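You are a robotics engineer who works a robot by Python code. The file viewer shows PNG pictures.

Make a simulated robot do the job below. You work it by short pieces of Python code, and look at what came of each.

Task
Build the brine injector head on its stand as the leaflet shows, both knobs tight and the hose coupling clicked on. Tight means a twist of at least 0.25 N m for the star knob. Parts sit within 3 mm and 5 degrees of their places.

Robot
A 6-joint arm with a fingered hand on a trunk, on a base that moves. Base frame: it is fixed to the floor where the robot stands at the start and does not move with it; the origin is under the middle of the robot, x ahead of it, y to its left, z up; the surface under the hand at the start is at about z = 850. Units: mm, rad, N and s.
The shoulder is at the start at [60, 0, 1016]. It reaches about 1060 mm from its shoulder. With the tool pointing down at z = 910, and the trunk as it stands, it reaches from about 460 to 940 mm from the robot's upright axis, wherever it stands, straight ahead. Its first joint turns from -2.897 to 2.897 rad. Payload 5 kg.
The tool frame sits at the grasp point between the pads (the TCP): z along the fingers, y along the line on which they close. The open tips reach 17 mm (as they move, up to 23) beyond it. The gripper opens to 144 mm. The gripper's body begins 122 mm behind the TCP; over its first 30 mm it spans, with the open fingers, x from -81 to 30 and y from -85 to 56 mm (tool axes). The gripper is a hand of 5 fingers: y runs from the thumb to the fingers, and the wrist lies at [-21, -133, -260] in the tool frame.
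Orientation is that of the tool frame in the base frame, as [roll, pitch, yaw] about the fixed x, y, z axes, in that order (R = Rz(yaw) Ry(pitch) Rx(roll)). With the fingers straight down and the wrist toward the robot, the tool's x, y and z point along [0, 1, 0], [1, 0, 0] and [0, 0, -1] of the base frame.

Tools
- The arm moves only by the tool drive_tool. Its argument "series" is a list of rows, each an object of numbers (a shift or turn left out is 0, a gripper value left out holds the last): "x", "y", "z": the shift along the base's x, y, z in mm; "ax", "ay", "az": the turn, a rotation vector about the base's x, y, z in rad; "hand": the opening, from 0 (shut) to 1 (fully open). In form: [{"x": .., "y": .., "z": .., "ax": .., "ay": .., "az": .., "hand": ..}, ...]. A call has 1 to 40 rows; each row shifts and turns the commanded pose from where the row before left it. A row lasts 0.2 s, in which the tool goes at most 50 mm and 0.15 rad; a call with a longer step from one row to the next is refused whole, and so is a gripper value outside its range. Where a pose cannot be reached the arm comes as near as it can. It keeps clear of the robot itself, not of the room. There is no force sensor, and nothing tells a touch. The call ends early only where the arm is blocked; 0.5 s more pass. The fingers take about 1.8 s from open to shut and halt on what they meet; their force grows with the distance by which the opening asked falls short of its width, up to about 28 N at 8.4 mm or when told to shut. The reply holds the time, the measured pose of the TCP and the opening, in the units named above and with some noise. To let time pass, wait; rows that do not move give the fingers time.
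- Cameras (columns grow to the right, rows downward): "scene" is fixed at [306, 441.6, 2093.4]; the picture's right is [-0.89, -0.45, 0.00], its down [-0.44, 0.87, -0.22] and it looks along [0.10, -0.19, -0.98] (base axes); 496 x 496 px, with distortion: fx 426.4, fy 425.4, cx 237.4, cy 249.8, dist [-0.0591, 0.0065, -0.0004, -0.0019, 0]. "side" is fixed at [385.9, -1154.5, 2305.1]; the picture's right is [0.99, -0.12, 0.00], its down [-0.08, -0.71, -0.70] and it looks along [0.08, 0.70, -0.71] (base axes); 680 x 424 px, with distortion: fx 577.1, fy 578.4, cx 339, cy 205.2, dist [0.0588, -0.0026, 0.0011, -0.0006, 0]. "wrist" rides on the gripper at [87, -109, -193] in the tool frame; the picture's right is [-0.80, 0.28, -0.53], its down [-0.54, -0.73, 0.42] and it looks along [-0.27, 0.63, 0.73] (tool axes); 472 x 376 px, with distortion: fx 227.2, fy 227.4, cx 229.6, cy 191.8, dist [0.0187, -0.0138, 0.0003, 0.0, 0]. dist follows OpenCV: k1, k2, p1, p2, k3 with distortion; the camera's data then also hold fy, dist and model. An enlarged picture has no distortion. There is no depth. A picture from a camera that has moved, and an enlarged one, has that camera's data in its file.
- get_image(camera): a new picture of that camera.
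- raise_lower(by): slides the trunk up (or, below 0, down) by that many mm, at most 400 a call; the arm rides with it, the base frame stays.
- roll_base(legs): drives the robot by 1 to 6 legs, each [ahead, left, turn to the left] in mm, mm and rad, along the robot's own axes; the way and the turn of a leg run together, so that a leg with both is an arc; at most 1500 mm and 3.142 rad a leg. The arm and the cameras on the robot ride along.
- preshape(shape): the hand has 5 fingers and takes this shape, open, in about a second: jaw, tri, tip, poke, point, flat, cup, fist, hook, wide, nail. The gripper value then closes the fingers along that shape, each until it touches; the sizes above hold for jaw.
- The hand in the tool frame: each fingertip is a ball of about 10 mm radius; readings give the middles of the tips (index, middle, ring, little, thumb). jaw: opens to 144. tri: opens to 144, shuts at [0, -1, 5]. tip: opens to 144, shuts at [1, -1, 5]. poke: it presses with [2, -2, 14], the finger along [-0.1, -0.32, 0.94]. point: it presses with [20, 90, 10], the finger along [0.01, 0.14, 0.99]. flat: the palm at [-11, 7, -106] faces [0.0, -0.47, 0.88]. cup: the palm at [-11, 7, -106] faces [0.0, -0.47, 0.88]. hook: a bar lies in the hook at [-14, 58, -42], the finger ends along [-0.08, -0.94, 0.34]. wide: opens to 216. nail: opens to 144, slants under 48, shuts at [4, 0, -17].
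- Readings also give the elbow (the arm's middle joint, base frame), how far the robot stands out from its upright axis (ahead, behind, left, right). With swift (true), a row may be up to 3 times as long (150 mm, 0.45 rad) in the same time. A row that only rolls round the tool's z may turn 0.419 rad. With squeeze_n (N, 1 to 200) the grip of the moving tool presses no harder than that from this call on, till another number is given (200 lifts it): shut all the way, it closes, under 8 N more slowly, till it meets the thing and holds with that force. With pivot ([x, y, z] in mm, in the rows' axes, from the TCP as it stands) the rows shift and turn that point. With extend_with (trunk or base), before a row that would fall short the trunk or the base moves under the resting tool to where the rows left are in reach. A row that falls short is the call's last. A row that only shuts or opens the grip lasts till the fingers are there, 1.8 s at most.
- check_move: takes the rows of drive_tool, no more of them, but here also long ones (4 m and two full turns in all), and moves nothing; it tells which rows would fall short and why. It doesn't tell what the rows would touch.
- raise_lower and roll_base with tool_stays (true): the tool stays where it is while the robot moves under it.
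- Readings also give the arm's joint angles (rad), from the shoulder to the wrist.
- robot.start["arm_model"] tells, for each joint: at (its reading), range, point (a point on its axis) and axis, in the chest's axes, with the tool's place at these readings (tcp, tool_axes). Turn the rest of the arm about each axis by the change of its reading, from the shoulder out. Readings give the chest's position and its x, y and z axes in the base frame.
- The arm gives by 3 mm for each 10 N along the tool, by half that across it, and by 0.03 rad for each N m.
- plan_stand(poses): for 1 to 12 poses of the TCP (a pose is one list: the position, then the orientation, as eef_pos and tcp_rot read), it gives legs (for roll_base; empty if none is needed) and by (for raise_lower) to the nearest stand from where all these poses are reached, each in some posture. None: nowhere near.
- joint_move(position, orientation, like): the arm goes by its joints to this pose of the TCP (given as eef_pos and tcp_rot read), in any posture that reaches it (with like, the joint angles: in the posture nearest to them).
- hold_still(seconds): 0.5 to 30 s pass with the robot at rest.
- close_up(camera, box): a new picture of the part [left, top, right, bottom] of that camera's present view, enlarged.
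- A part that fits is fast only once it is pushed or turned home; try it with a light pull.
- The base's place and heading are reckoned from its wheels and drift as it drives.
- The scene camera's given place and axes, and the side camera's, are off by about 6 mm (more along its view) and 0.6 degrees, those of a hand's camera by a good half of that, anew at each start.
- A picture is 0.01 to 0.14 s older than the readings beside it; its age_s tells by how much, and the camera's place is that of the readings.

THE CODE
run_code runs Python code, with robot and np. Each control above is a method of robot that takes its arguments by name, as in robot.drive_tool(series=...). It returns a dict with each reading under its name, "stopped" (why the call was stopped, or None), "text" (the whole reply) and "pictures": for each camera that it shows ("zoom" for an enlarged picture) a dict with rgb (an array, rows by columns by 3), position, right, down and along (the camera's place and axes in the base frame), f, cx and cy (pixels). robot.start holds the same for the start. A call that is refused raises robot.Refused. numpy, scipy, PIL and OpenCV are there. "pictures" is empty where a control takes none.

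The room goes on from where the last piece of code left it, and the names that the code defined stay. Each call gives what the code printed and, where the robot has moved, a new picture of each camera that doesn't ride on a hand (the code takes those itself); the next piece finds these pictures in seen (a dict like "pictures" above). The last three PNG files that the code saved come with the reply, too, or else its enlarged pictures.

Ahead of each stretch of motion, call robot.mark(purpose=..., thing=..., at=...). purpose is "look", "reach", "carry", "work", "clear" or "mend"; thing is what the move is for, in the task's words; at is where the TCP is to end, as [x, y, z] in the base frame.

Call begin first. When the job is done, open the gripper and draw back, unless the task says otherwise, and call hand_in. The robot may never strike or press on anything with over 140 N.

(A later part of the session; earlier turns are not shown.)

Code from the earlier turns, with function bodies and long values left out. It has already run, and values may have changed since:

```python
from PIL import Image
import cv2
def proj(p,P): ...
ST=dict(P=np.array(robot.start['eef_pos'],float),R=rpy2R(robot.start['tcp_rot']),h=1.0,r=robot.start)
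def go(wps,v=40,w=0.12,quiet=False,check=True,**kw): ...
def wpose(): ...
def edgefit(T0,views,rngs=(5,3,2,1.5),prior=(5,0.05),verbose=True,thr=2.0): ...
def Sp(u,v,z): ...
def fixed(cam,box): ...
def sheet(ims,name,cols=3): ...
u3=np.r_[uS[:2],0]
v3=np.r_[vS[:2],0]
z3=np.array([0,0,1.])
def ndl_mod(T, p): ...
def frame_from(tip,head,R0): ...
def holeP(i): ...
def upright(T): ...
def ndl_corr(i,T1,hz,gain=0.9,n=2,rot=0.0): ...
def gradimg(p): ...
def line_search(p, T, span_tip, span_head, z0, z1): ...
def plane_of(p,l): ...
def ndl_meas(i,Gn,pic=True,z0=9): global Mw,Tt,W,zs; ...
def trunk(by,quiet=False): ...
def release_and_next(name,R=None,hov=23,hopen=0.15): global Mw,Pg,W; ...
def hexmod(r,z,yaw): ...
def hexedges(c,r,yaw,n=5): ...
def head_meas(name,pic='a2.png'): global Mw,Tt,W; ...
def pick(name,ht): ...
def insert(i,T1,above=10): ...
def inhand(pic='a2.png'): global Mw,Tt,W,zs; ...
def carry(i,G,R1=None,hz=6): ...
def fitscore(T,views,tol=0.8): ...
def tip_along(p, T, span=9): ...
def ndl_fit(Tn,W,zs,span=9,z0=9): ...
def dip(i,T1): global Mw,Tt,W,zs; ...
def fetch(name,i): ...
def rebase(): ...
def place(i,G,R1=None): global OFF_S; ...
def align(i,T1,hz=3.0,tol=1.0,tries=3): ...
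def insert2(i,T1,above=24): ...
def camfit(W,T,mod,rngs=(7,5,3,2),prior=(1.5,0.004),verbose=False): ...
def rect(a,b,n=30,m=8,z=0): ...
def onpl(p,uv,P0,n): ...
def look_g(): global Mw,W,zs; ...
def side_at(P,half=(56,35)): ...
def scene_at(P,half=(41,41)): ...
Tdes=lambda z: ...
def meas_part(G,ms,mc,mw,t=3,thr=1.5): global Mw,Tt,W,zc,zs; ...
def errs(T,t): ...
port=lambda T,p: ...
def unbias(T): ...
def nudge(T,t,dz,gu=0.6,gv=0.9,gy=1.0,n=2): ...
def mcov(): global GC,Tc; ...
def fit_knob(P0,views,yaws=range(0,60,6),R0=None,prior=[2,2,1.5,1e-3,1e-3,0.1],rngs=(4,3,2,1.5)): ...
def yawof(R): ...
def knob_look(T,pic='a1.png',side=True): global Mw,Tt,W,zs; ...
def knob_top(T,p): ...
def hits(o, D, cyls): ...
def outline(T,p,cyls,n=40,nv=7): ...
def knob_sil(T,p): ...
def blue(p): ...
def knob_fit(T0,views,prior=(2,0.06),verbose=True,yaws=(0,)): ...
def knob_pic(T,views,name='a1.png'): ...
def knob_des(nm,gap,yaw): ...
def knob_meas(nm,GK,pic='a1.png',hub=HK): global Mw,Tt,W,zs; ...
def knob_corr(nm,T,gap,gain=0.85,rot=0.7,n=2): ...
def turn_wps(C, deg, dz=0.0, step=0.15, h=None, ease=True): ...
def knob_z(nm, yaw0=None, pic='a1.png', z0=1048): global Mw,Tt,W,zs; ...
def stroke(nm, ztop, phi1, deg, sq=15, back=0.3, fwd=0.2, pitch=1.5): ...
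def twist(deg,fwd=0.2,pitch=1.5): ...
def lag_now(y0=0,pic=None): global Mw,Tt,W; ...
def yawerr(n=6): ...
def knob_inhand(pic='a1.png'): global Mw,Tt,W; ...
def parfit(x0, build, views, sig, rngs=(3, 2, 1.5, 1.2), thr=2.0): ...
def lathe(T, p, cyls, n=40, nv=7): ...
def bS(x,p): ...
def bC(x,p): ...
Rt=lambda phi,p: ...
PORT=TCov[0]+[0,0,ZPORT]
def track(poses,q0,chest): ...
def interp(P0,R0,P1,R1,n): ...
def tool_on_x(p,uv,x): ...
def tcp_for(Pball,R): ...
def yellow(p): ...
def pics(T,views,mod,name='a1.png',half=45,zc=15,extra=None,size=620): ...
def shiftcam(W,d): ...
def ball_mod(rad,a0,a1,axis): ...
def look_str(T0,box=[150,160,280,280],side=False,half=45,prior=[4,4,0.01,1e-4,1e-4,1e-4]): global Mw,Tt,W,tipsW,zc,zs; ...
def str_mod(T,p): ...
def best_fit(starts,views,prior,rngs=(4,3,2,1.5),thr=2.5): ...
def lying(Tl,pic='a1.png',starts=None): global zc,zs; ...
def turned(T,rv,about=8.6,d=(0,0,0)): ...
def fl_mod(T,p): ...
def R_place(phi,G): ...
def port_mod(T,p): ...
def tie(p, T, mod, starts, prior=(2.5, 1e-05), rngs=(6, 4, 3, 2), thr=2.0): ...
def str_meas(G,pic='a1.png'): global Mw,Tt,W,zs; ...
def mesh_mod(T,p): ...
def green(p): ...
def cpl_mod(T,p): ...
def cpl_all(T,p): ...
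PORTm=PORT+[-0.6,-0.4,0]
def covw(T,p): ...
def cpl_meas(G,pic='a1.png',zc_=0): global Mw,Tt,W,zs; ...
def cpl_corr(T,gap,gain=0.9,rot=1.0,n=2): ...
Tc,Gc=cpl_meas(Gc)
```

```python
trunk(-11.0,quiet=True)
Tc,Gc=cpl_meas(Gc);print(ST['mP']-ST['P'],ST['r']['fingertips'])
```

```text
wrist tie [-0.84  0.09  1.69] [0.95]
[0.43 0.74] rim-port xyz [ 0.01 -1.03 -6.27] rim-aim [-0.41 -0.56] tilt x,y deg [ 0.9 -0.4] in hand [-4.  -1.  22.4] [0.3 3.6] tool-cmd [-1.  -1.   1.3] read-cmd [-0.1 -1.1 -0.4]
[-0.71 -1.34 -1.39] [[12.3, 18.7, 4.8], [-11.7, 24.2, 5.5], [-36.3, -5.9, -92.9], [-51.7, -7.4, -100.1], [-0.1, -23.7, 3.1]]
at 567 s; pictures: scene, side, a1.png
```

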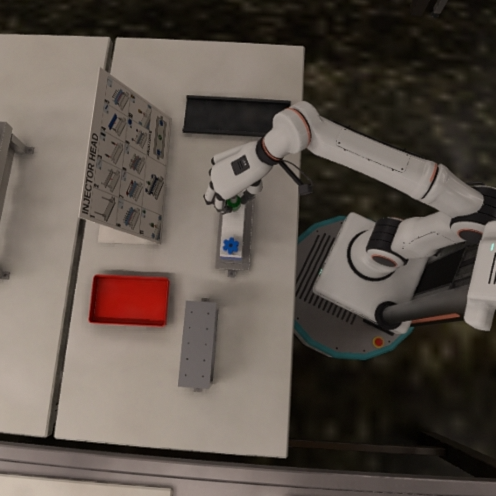

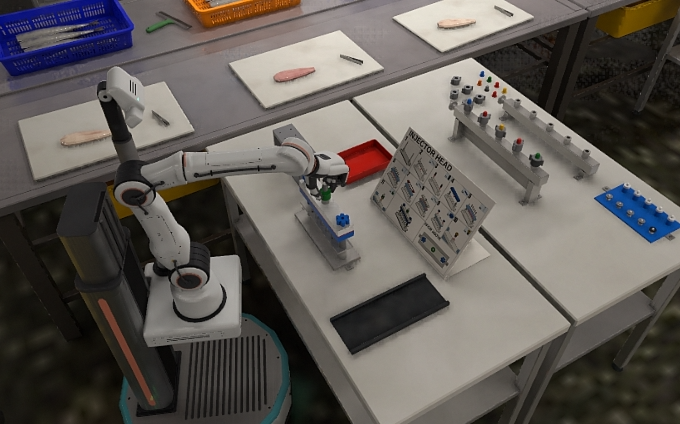

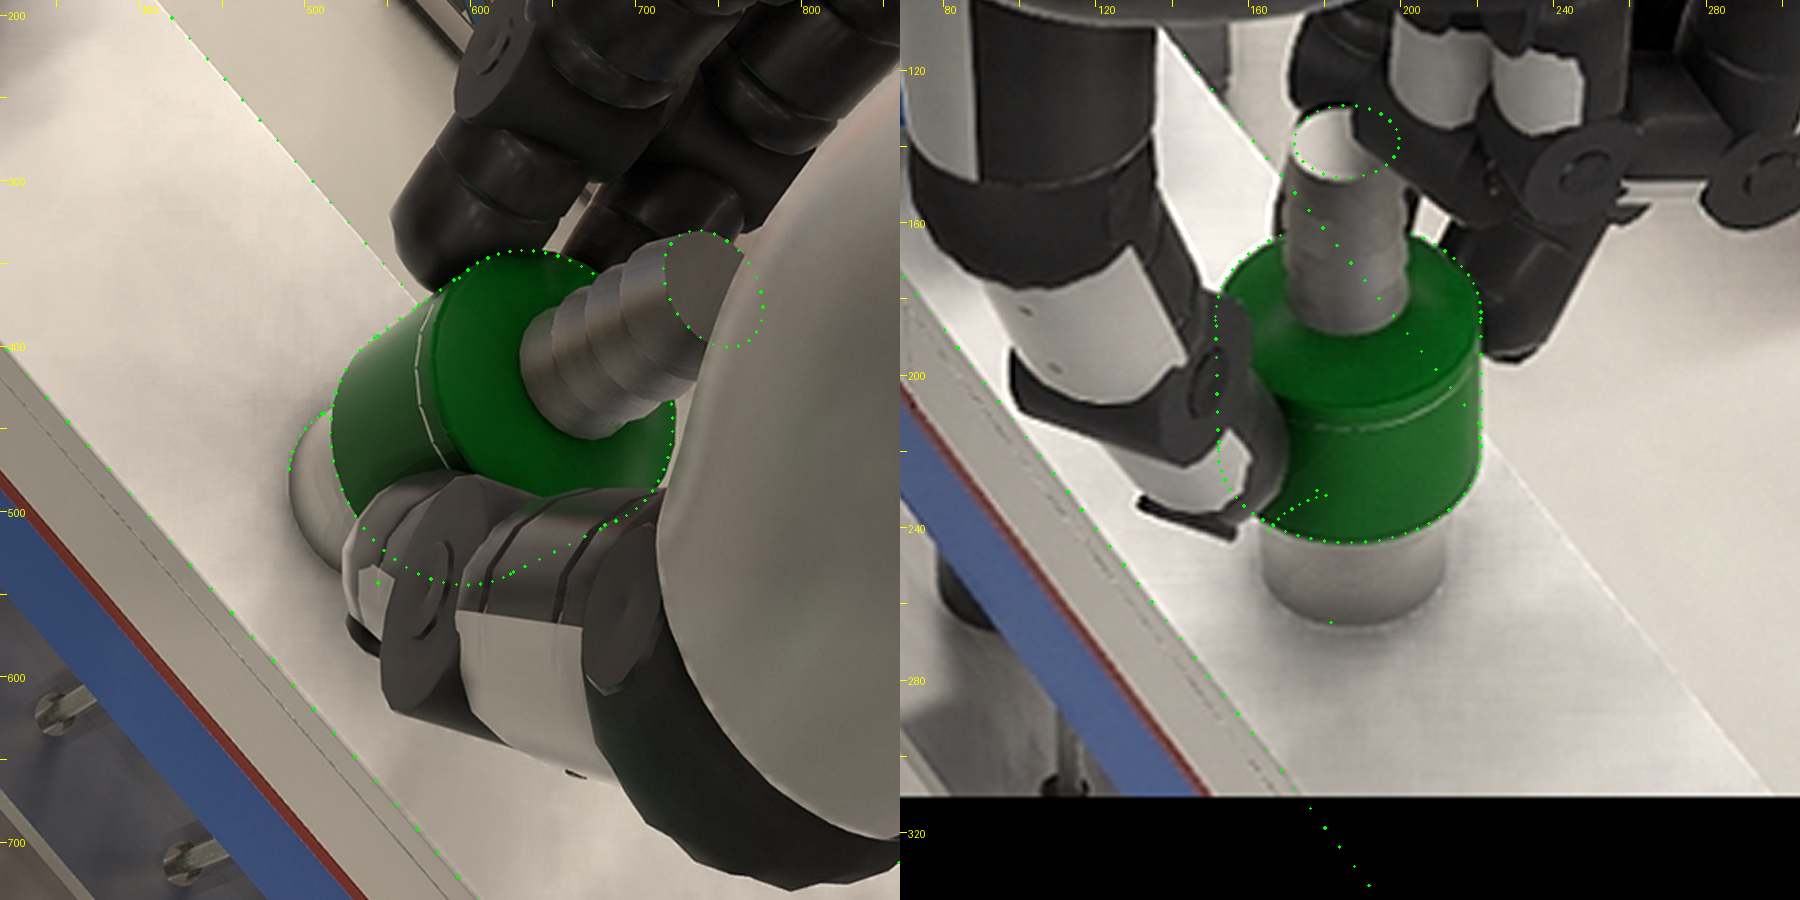

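```python
robot.mark(purpose='work',thing='press the hose coupling on until it clicks',at=(ST['P']-[0,0,14]).tolist())
ZC0=ST['P'][2]-(Tc[0][2]-PORT[2])   # commanded z minus rim depth while free
def depth(z0):
    p=side_at(PORT+[0,0,10],(20,20));r=[]
    for dz in (-3,-1.5,0,1.5,3):
        T=edgefit((np.r_[PORTm[:2]+[0.1,-0.5],PORT[2]+z0+dz],np.eye(3)),[(p,cpl_all)],rngs=(3,2,1.5),prior=[1,1e-3,3,1e-4,0.02,1e-4],thr=2,verbose=False);r.append((fitscore(T,[(p,cpl_all)],0.7)[0].mean(),T))
    s,T=max(r,key=lambda x:x[0]);d=T[0][2]-PORT[2];print('rim depth',round(d,2),'score',round(s,2),'commanded',round(ST['P'][2]-ZC0,2),'give',round(d-(ST['P'][2]-ZC0),2));return d
depth(-6.3)
trunk(-11.0,quiet=True)
Tc,Gc=cpl_meas(Gc);print(ST['mP']-ST['P'],ST['r']['fingertips']);d=depth(Tc[0][2]-PORT[2])
```

```text
rim depth -7.18 score 0.75 commanded -6.27 give -0.91
wrist tie [-0.63  1.89  2.22] [0.95]
[0.48 0.7 ] rim-port xyz [  0.23  -1.08 -13.29] rim-aim [-0.19 -0.6 ] tilt x,y deg [0.8 0.4] in hand [-4.6 -1.  21.9] [0.9 4. ] tool-cmd [-1.2 -0.5  4.7] read-cmd [-0.6 -2.4  2.5]
[ 0.29 -1.64  3.51] [[12.3, 18.7, 4.8], [-13.1, 23.7, 5.4], [-36.3, -5.9, -92.9], [-51.7, -7.4, -100.1], [-0.6, -24.4, 3.6]]
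rim depth -13.94 score 0.8 commanded -17.27 give 3.33
at 568 s; pictures: scene, side, a1.png
```

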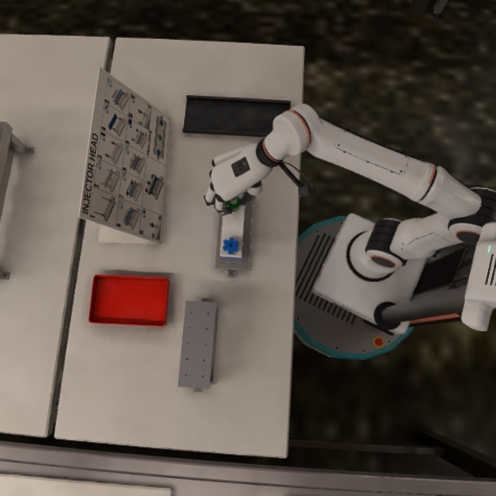

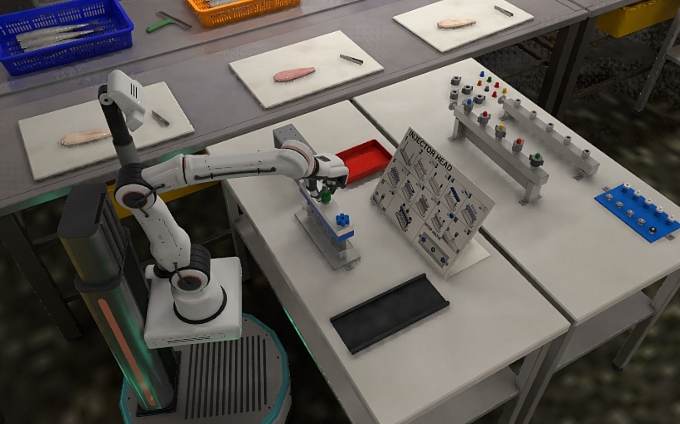

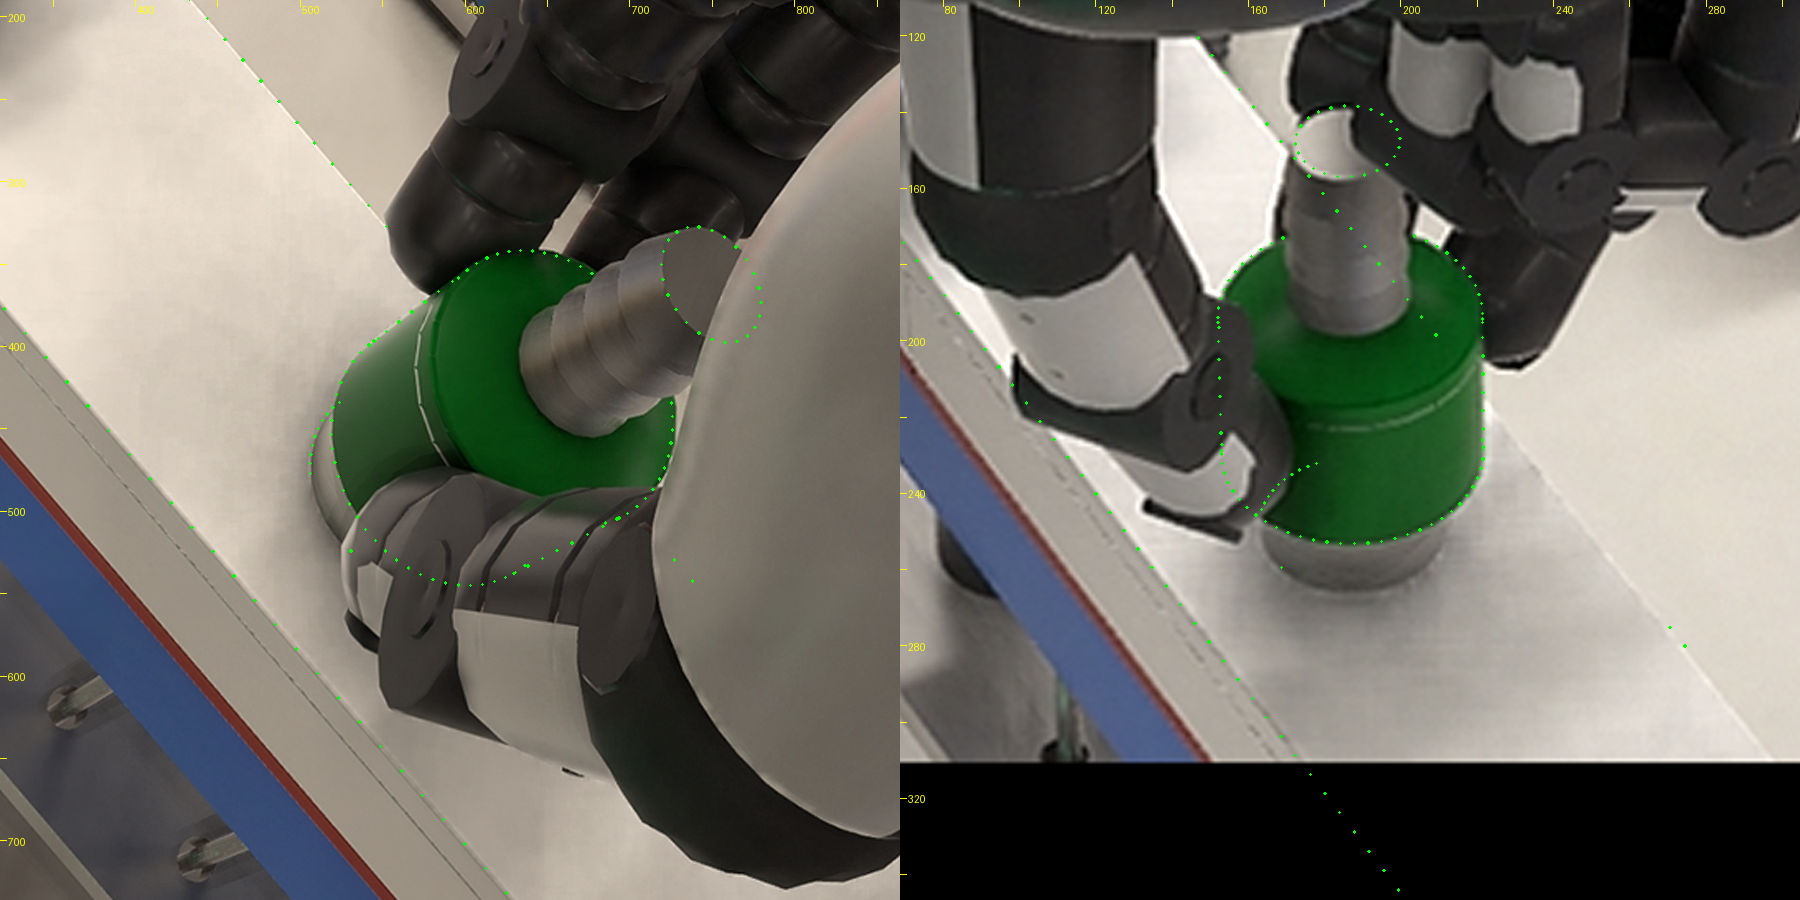

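```python
trunk(-5.0,quiet=True)
Tc,Gc=cpl_meas(Gc);print(ST['mP']-ST['P'],ST['r']['fingertips']);d=depth(Tc[0][2]-PORT[2])
```

```text
wrist tie [-0.92  2.05  1.97] [0.95]
[0.53 0.7 ] rim-port xyz [  0.34  -0.98 -13.32] rim-aim [-0.08 -0.5 ] tilt x,y deg [0.6 0.4] in hand [-4.5 -0.8 20.8] [0.9 4.2] tool-cmd [-1.2 -0.7  8.7] read-cmd [-0.3 -2.8  6.7]
[ 0.99 -2.74  6.21] [[12.3, 18.7, 4.8], [-13.1, 23.7, 5.4], [-36.3, -5.9, -92.9], [-51.7, -7.4, -100.1], [-0.1, -22.6, 2.9]]
rim depth -13.88 score 0.77 commanded -22.27 give 8.38
at 568 s; pictures: scene, side, a1.png
```

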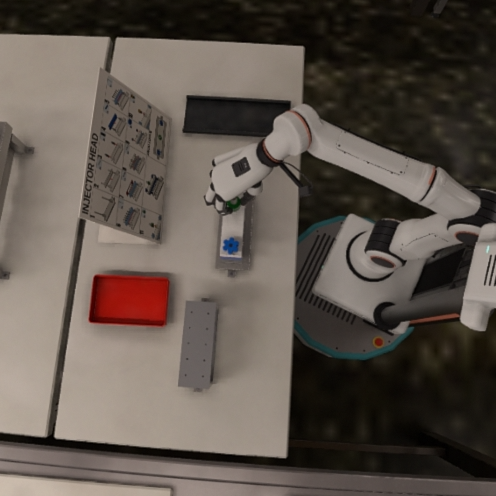

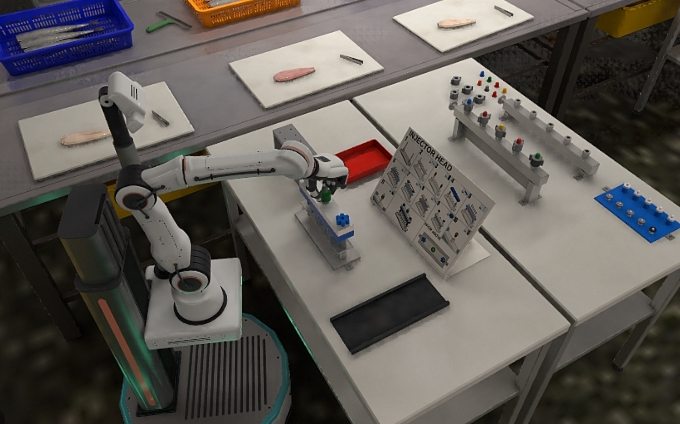

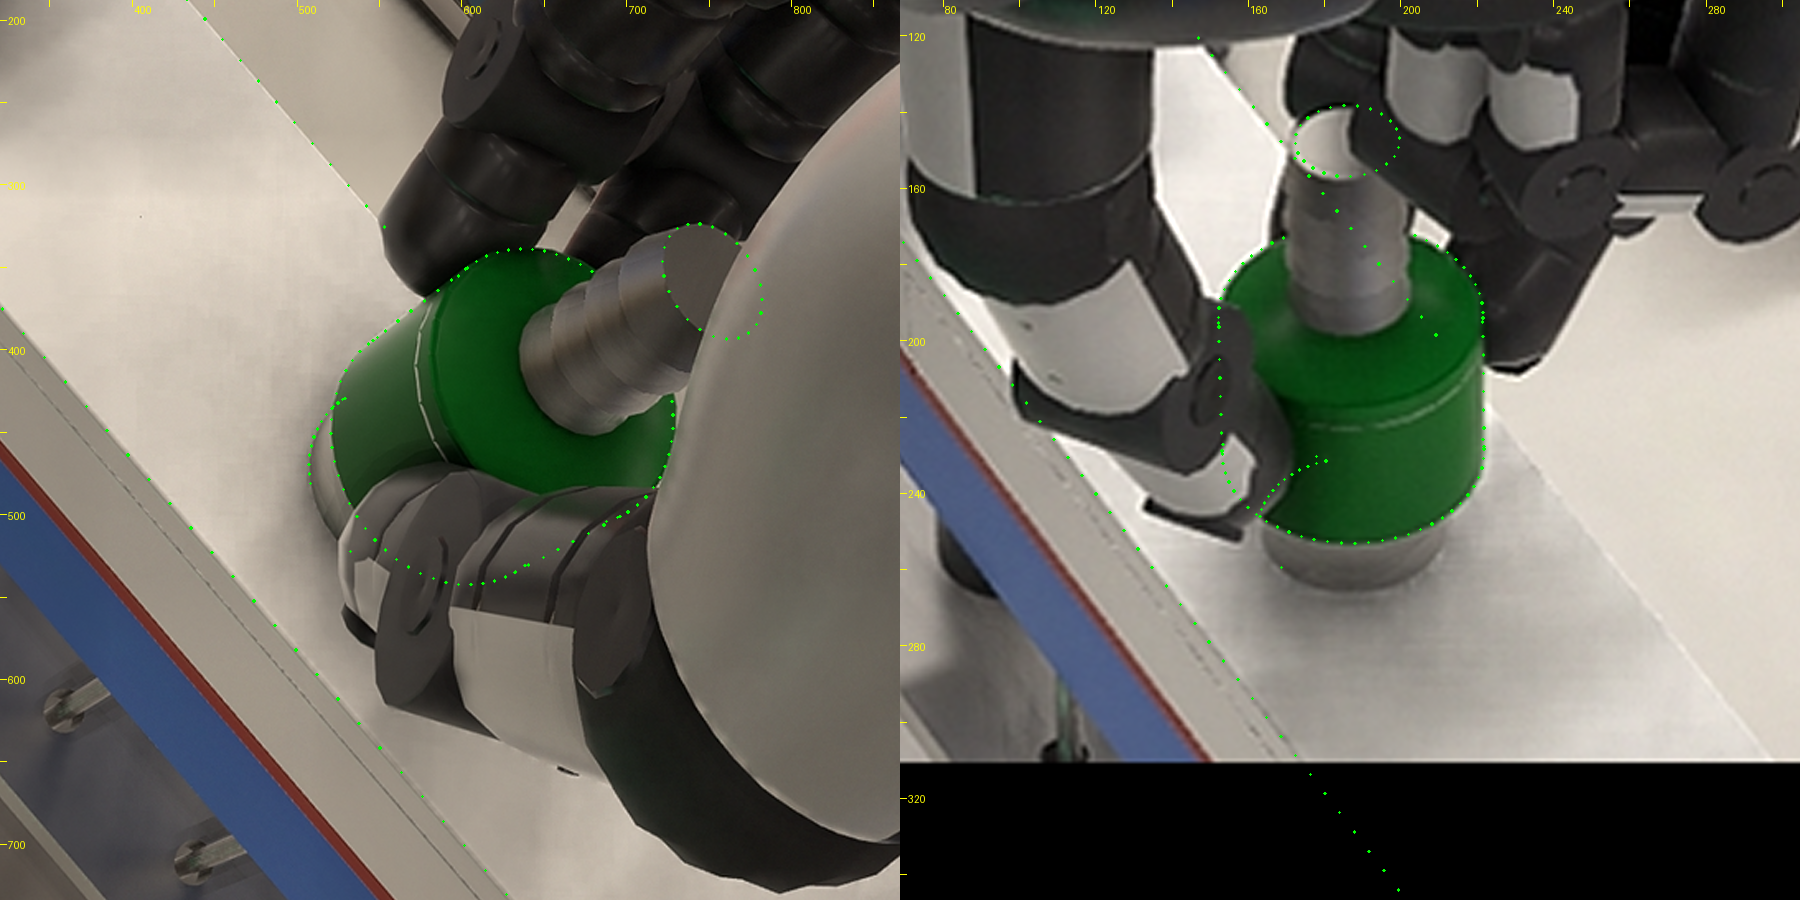

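```python
robot.mark(purpose='work',thing='light pull on the hose coupling',at=(ST['P']+[0,0,12]).tolist())
trunk(12.0,quiet=True)
Tc,Gc=cpl_meas(Gc);print(ST['mP']-ST['P'],ST['r']['fingertips']);d=depth(Tc[0][2]-PORT[2])
```

```text
wrist tie [-0.9   0.86  1.96] [0.94]
[0.44 0.73] rim-port xyz [ 0.56 -0.85 -9.94] rim-aim [ 0.13 -0.38] tilt x,y deg [0.7 0.2] in hand [-4.1 -1.1 21.8] [0.9 3.8] tool-cmd [-0.4 -0.7  1.1] read-cmd [ 0.5 -1.5 -0.9]
[ 1.39 -0.84 -0.89] [[12.3, 18.7, 4.8], [-13.1, 23.7, 5.4], [-36.3, -5.9, -92.9], [-51.7, -7.4, -100.1], [0.0, -24.0, 3.3]]
rim depth -10.44 score 0.79 commanded -10.27 give -0.17
at 569 s; pictures: scene, side, a1.png
```

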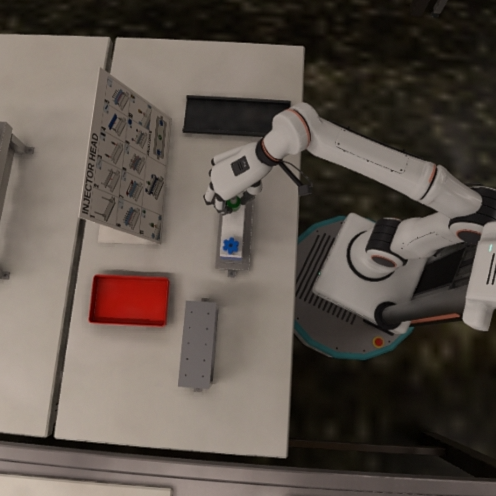

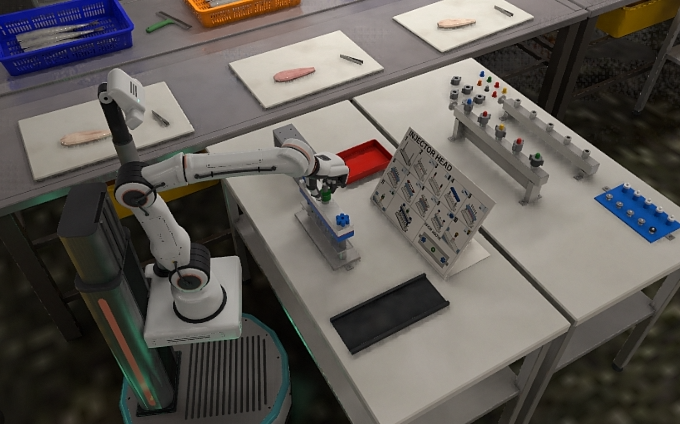

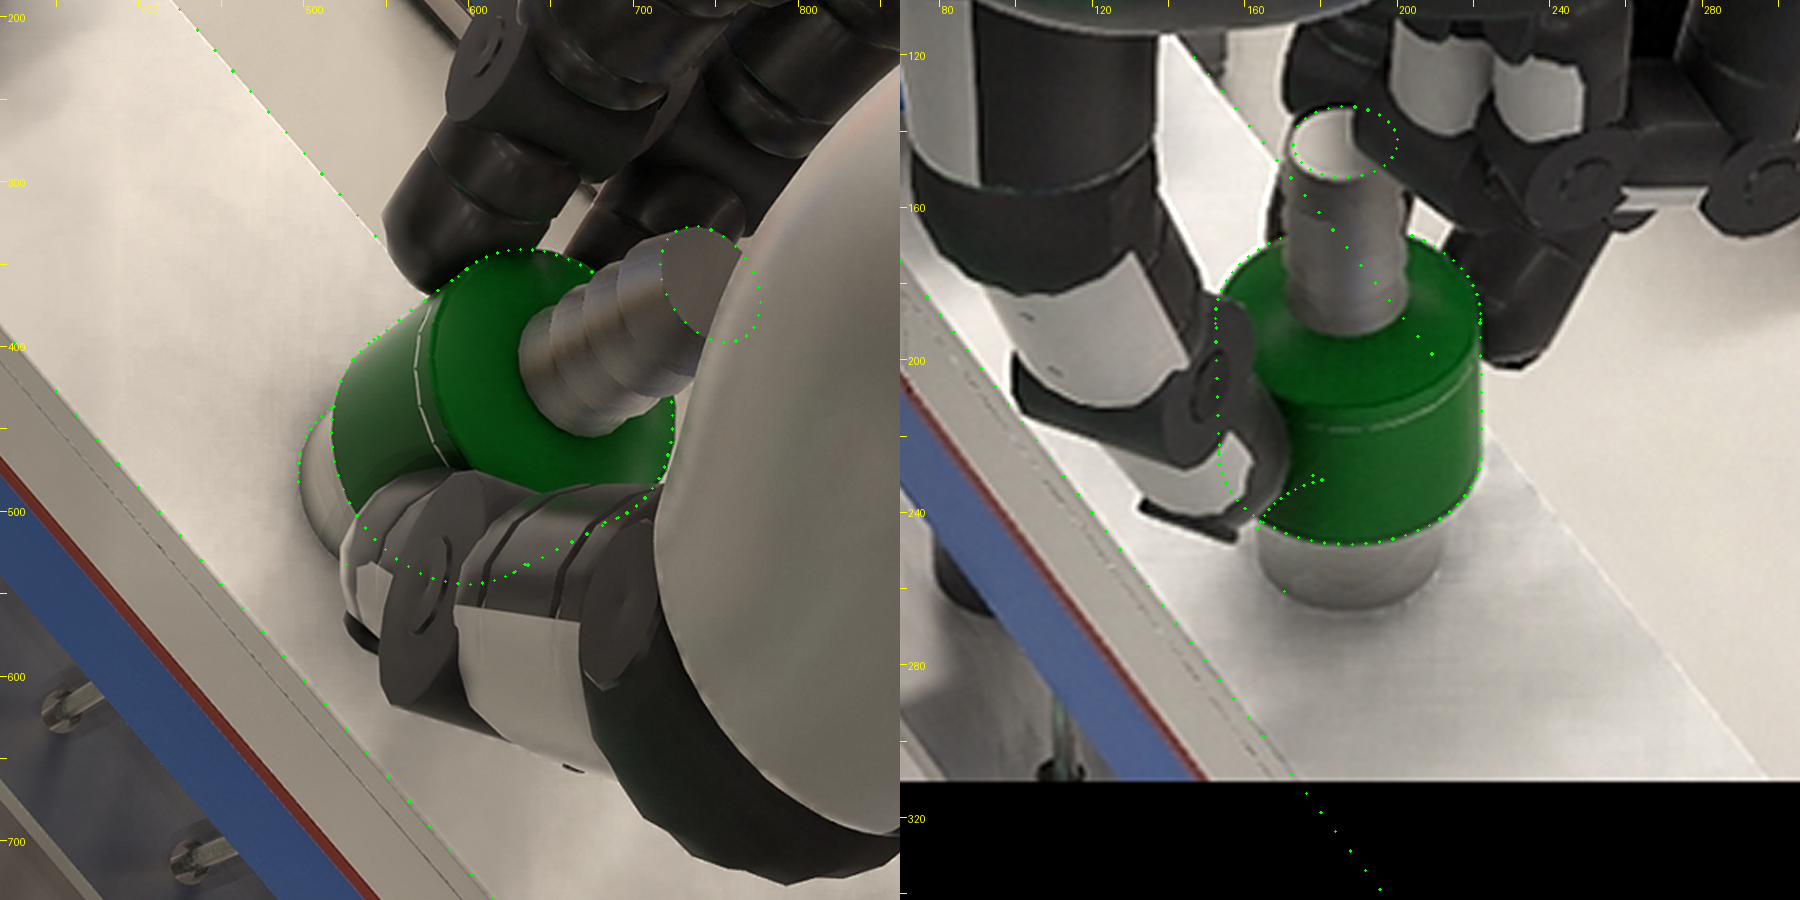

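```python
ns=-v3+0.577*z3;ns/=np.linalg.norm(ns);P0l=Sp(0,218,853);e2=np.cross(ns,-u3);e2*=np.sign(e2[2])
def onleaf(p,uv):
    o=p['position'];d=p['along']+p['right']*(uv[0]-p['cx'])/p['f']+p['down']*(uv[1]-p['cy'])/p['f'];t=((P0l-o)@ns)/(d@ns);X_=o+t*d-P0l;return np.array([X_@-u3,X_@e2])
def leaf(p,c,half,k):
    a=np.arange(-half[0],half[0],1/k)+c[0];b=c[1]-np.arange(-half[1],half[1],1/k);A,B=np.meshgrid(a,b)
    Pw=P0l+A[...,None]*-u3+B[...,None]*e2;uv=proj(p,Pw.reshape(-1,3)).reshape(A.shape+(2,)).astype('float32')
    return cv2.remap(np.asarray(p['rgb'],'float32'),uv[...,0],uv[...,1],cv2.INTER_CUBIC)
Ls=fixed('side',[392,196,428,236]);Lc=fixed('scene',[140,165,172,205])
Wf=robot.get_image(camera='wrist')['pictures']['wrist'];Image.fromarray(np.asarray(Wf['rgb'],'uint8')).resize((944,752)).save('a2.png')
print(Ls['rgb'].shape)
c=onleaf(Ls,(Ls['rgb'].shape[1]*0.47,Ls['rgb'].shape[0]*0.45));print(c)
ims=[Image.fromarray(np.clip(leaf(p,c,(50,42),8)*g,0,255).astype('uint8')) for p,g in ((Ls,1.7),(Lc,1.7))]
sheet(ims,'a1.png')
```

```text
(239, 215, 3)
[102.16  78.41]
at 569 s; pictures: a2.png, a1.png
```

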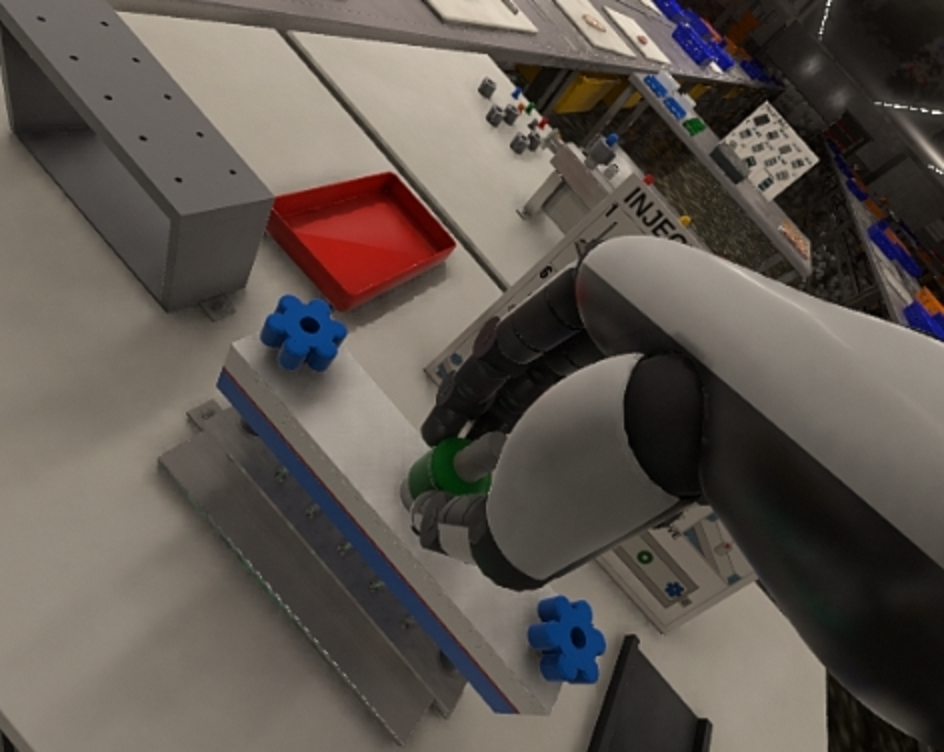

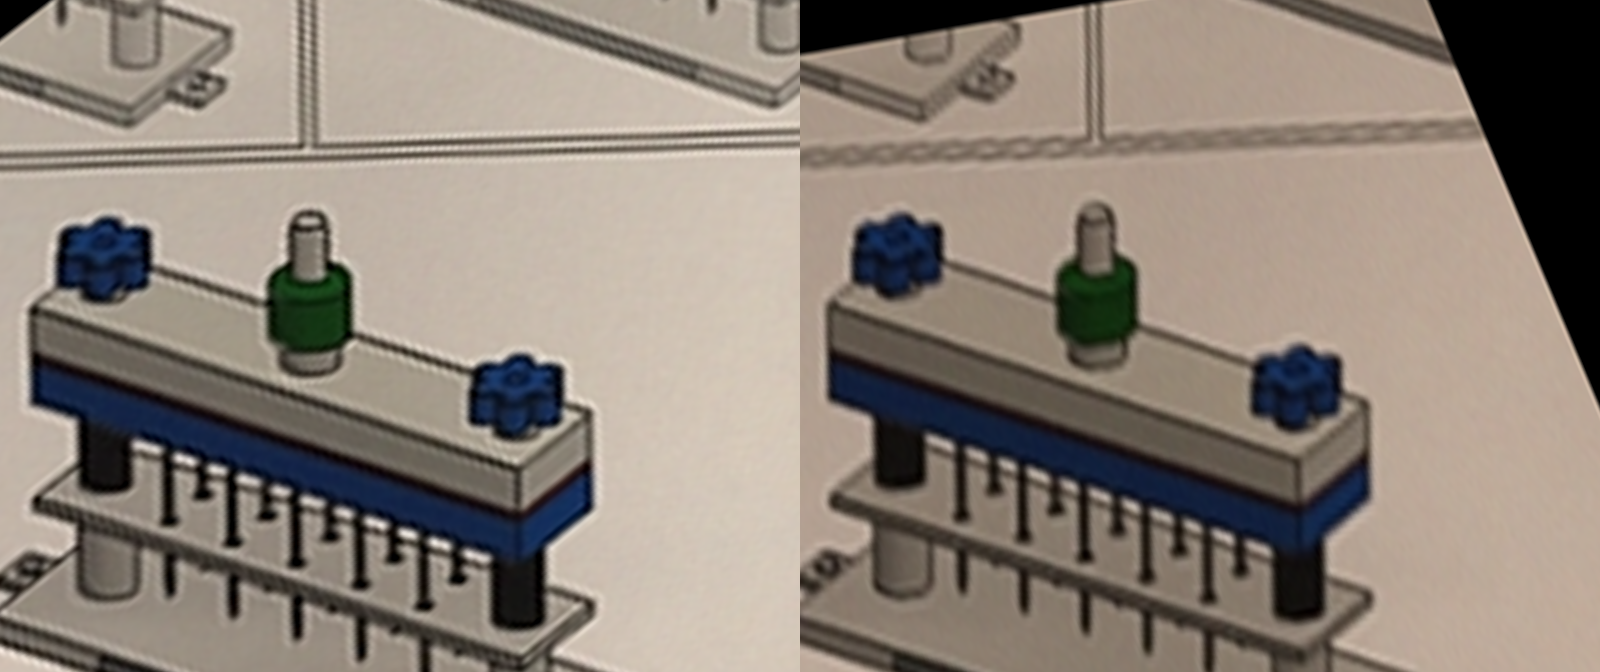

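```python
robot.mark(purpose='work',thing='hose coupling, lifted clear to press it home again',at=(ST['P']+[0,0,22]).tolist())
trunk(22.0,quiet=True)
Tc,Gc=cpl_meas(Gc);print(ST['mP']-ST['P'],ST['r']['fingertips']);d=depth(Tc[0][2]-PORT[2])
```

```text
wrist tie [-0.03  1.39  1.29] [0.92]
[0.49 0.68] rim-port xyz [ 0.33 -1.7  11.51] rim-aim [-0.1  -1.22] tilt x,y deg [1.  0.3] in hand [-4.3 -1.1 22. ] [0.8 4. ] tool-cmd [-0.8 -1.3  0.7] read-cmd [-0.7 -2.7 -0.5]
[ 0.39 -1.64 -1.09] [[12.5, 17.8, 5.4], [-12.0, 23.5, 5.4], [-36.3, -5.9, -92.9], [-51.7, -7.4, -100.1], [0.0, -24.0, 3.3]]
rim depth 10.19 score 0.76 commanded 11.73 give -1.55
at 570 s; pictures: scene, side, a1.png
```

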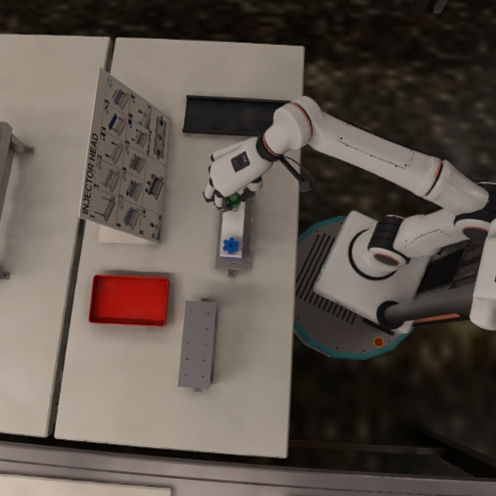

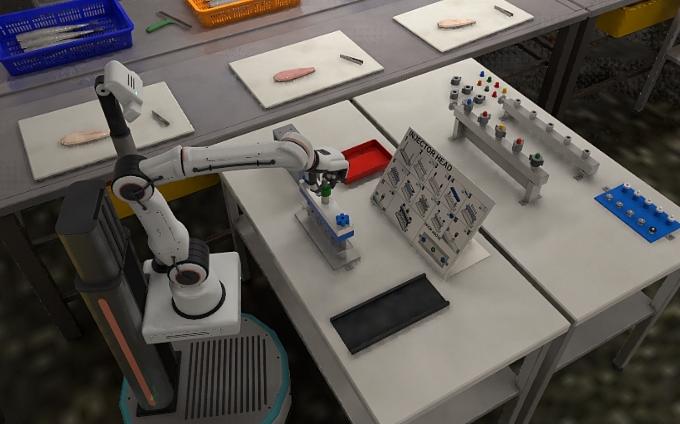

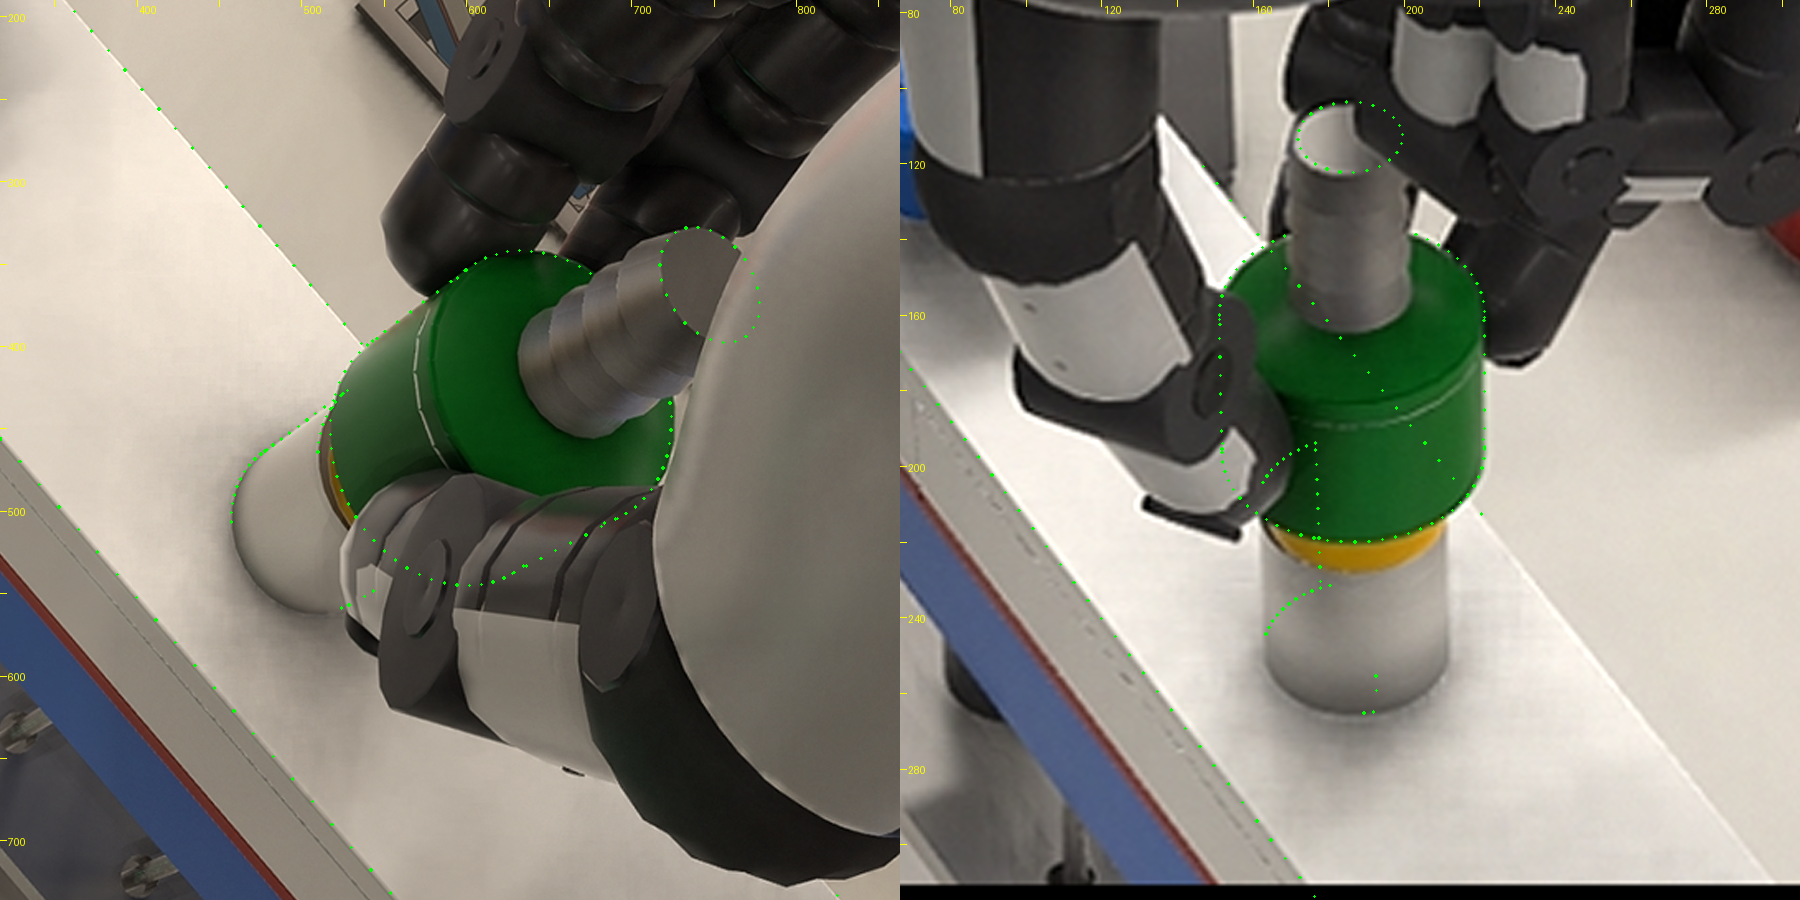

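```python
robot.mark(purpose='work',thing='press the hose coupling on until it clicks',at=(ST['P']-[0,0,25]).tolist())
go([dict(P=ST['P']+[0,0.6,0],n=1)],quiet=True)
Tc,Gc=cpl_meas(Gc);d=depth(Tc[0][2]-PORT[2])
```

```text
wrist tie [0.43 0.72 1.62] [0.8]
[0.52 0.75] rim-port xyz [ 0.4  -0.86 12.15] rim-aim [-0.02 -0.38] tilt x,y deg [0.9 0.3] in hand [-4.4 -1.  22.1] [0.8 4. ] tool-cmd [-0.8 -1.1  1.4] read-cmd [-1.2 -1.9 -0.2]
rim depth 11.77 score 0.8 commanded 11.73 give 0.04
at 571 s; pictures: scene, side, a1.png
```

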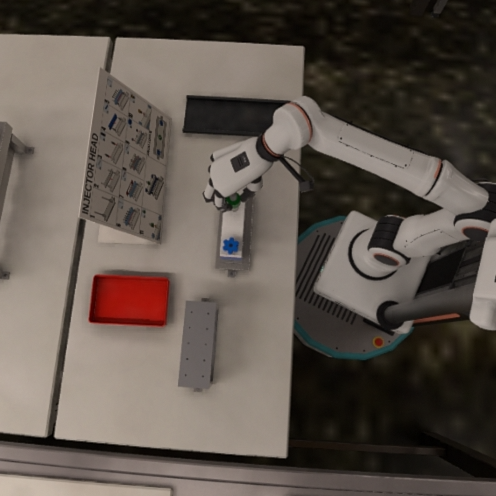

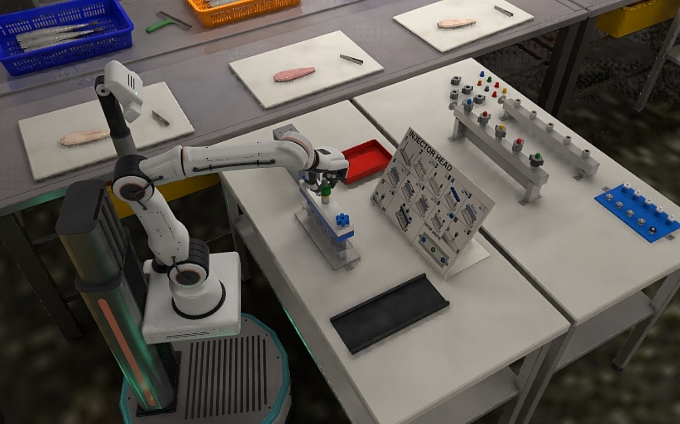

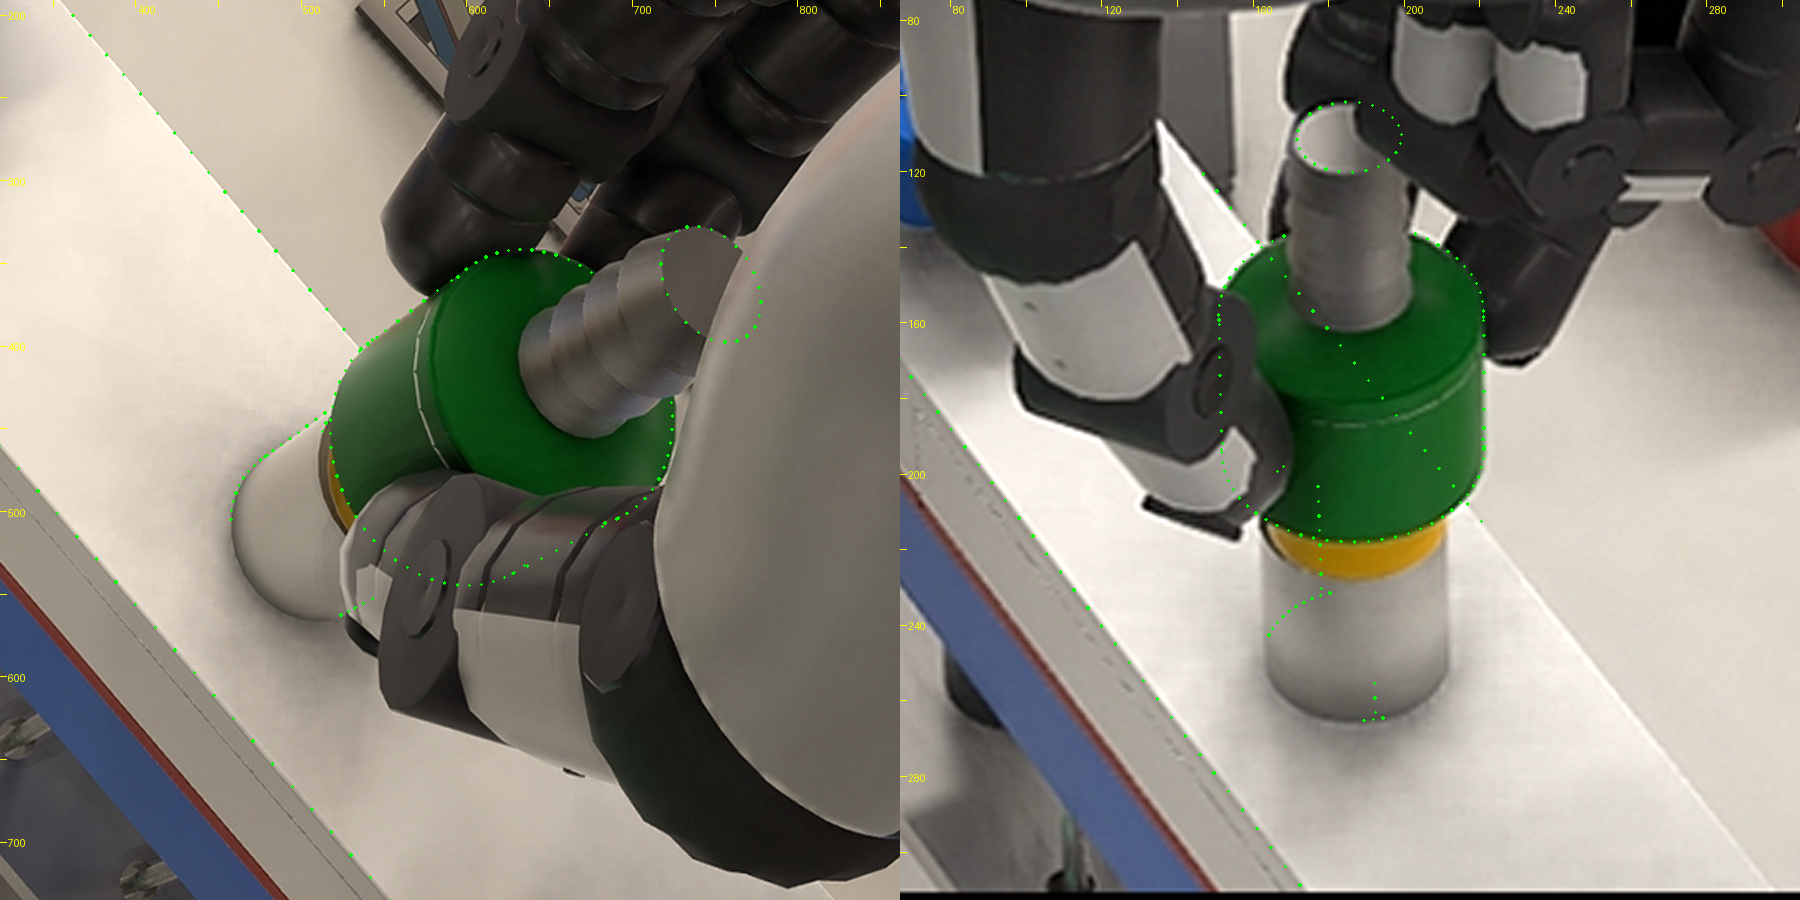

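```python
CUR=[]
def step(by):
    global Tc,Gc
    trunk(by,quiet=True);Tc,Gc=cpl_meas(Gc);d=depth(Tc[0][2]-PORT[2]);CUR.append((ST['P'][2]-ZC0,d,Gc[0][2],Tc[0]-PORTm));print('   read z-cmd',np.mean([wpose()[0][2] for _ in range(5)]).round(2)-ST['P'][2].round(2),'chest',ST['r']['chest position'][2])
step(-20.7)
step(-2.5)
step(-2.0)
```

```text
wrist tie [-1.7  -0.15  1.97] [0.95]
[0.49 0.75] rim-port xyz [-0.13 -1.1  -7.42] rim-aim [-0.55 -0.63] tilt x,y deg [0.6 0.4] in hand [-4.  -1.3 21.7] [1.1 3.9] tool-cmd [-0.8 -1.4  2.2] read-cmd [ 0.9 -1.3  0.2]
rim depth -7.95 score 0.82 commanded -8.97 give 1.02
   read z-cmd 0.2300000000000182 chest 925.8
wrist tie [-0.62  1.63  1.12] [0.96]
[0.47 0.72] rim-port xyz [ -0.59  -0.96 -10.26] rim-aim [-1.02 -0.49] tilt x,y deg [0.4 0.8] in hand [-4.1 -1.5 21.6] [1.4 4. ] tool-cmd [-1.3 -1.1  1.8] read-cmd [-0.7 -2.7  0.6]
rim depth -10.61 score 0.75 commanded -11.47 give 0.86
   read z-cmd 0.6400000000001 chest 923.1
wrist tie [-1.06  1.03  2.04] [0.99]
[0.49 0.8 ] rim-port xyz [ -0.39  -1.05 -12.17] rim-aim [-0.82 -0.58] tilt x,y deg [0.5 0.7] in hand [-4.  -1.5 21.6] [1.3 4. ] tool-cmd [-1.  -1.2  1.8] read-cmd [ 0.1 -2.2 -0.2]
rim depth -12.63 score 0.77 commanded -13.47 give 0.84
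   read z-cmd -0.25 chest 918.3
at 573 s; pictures: scene, side, a1.png
```

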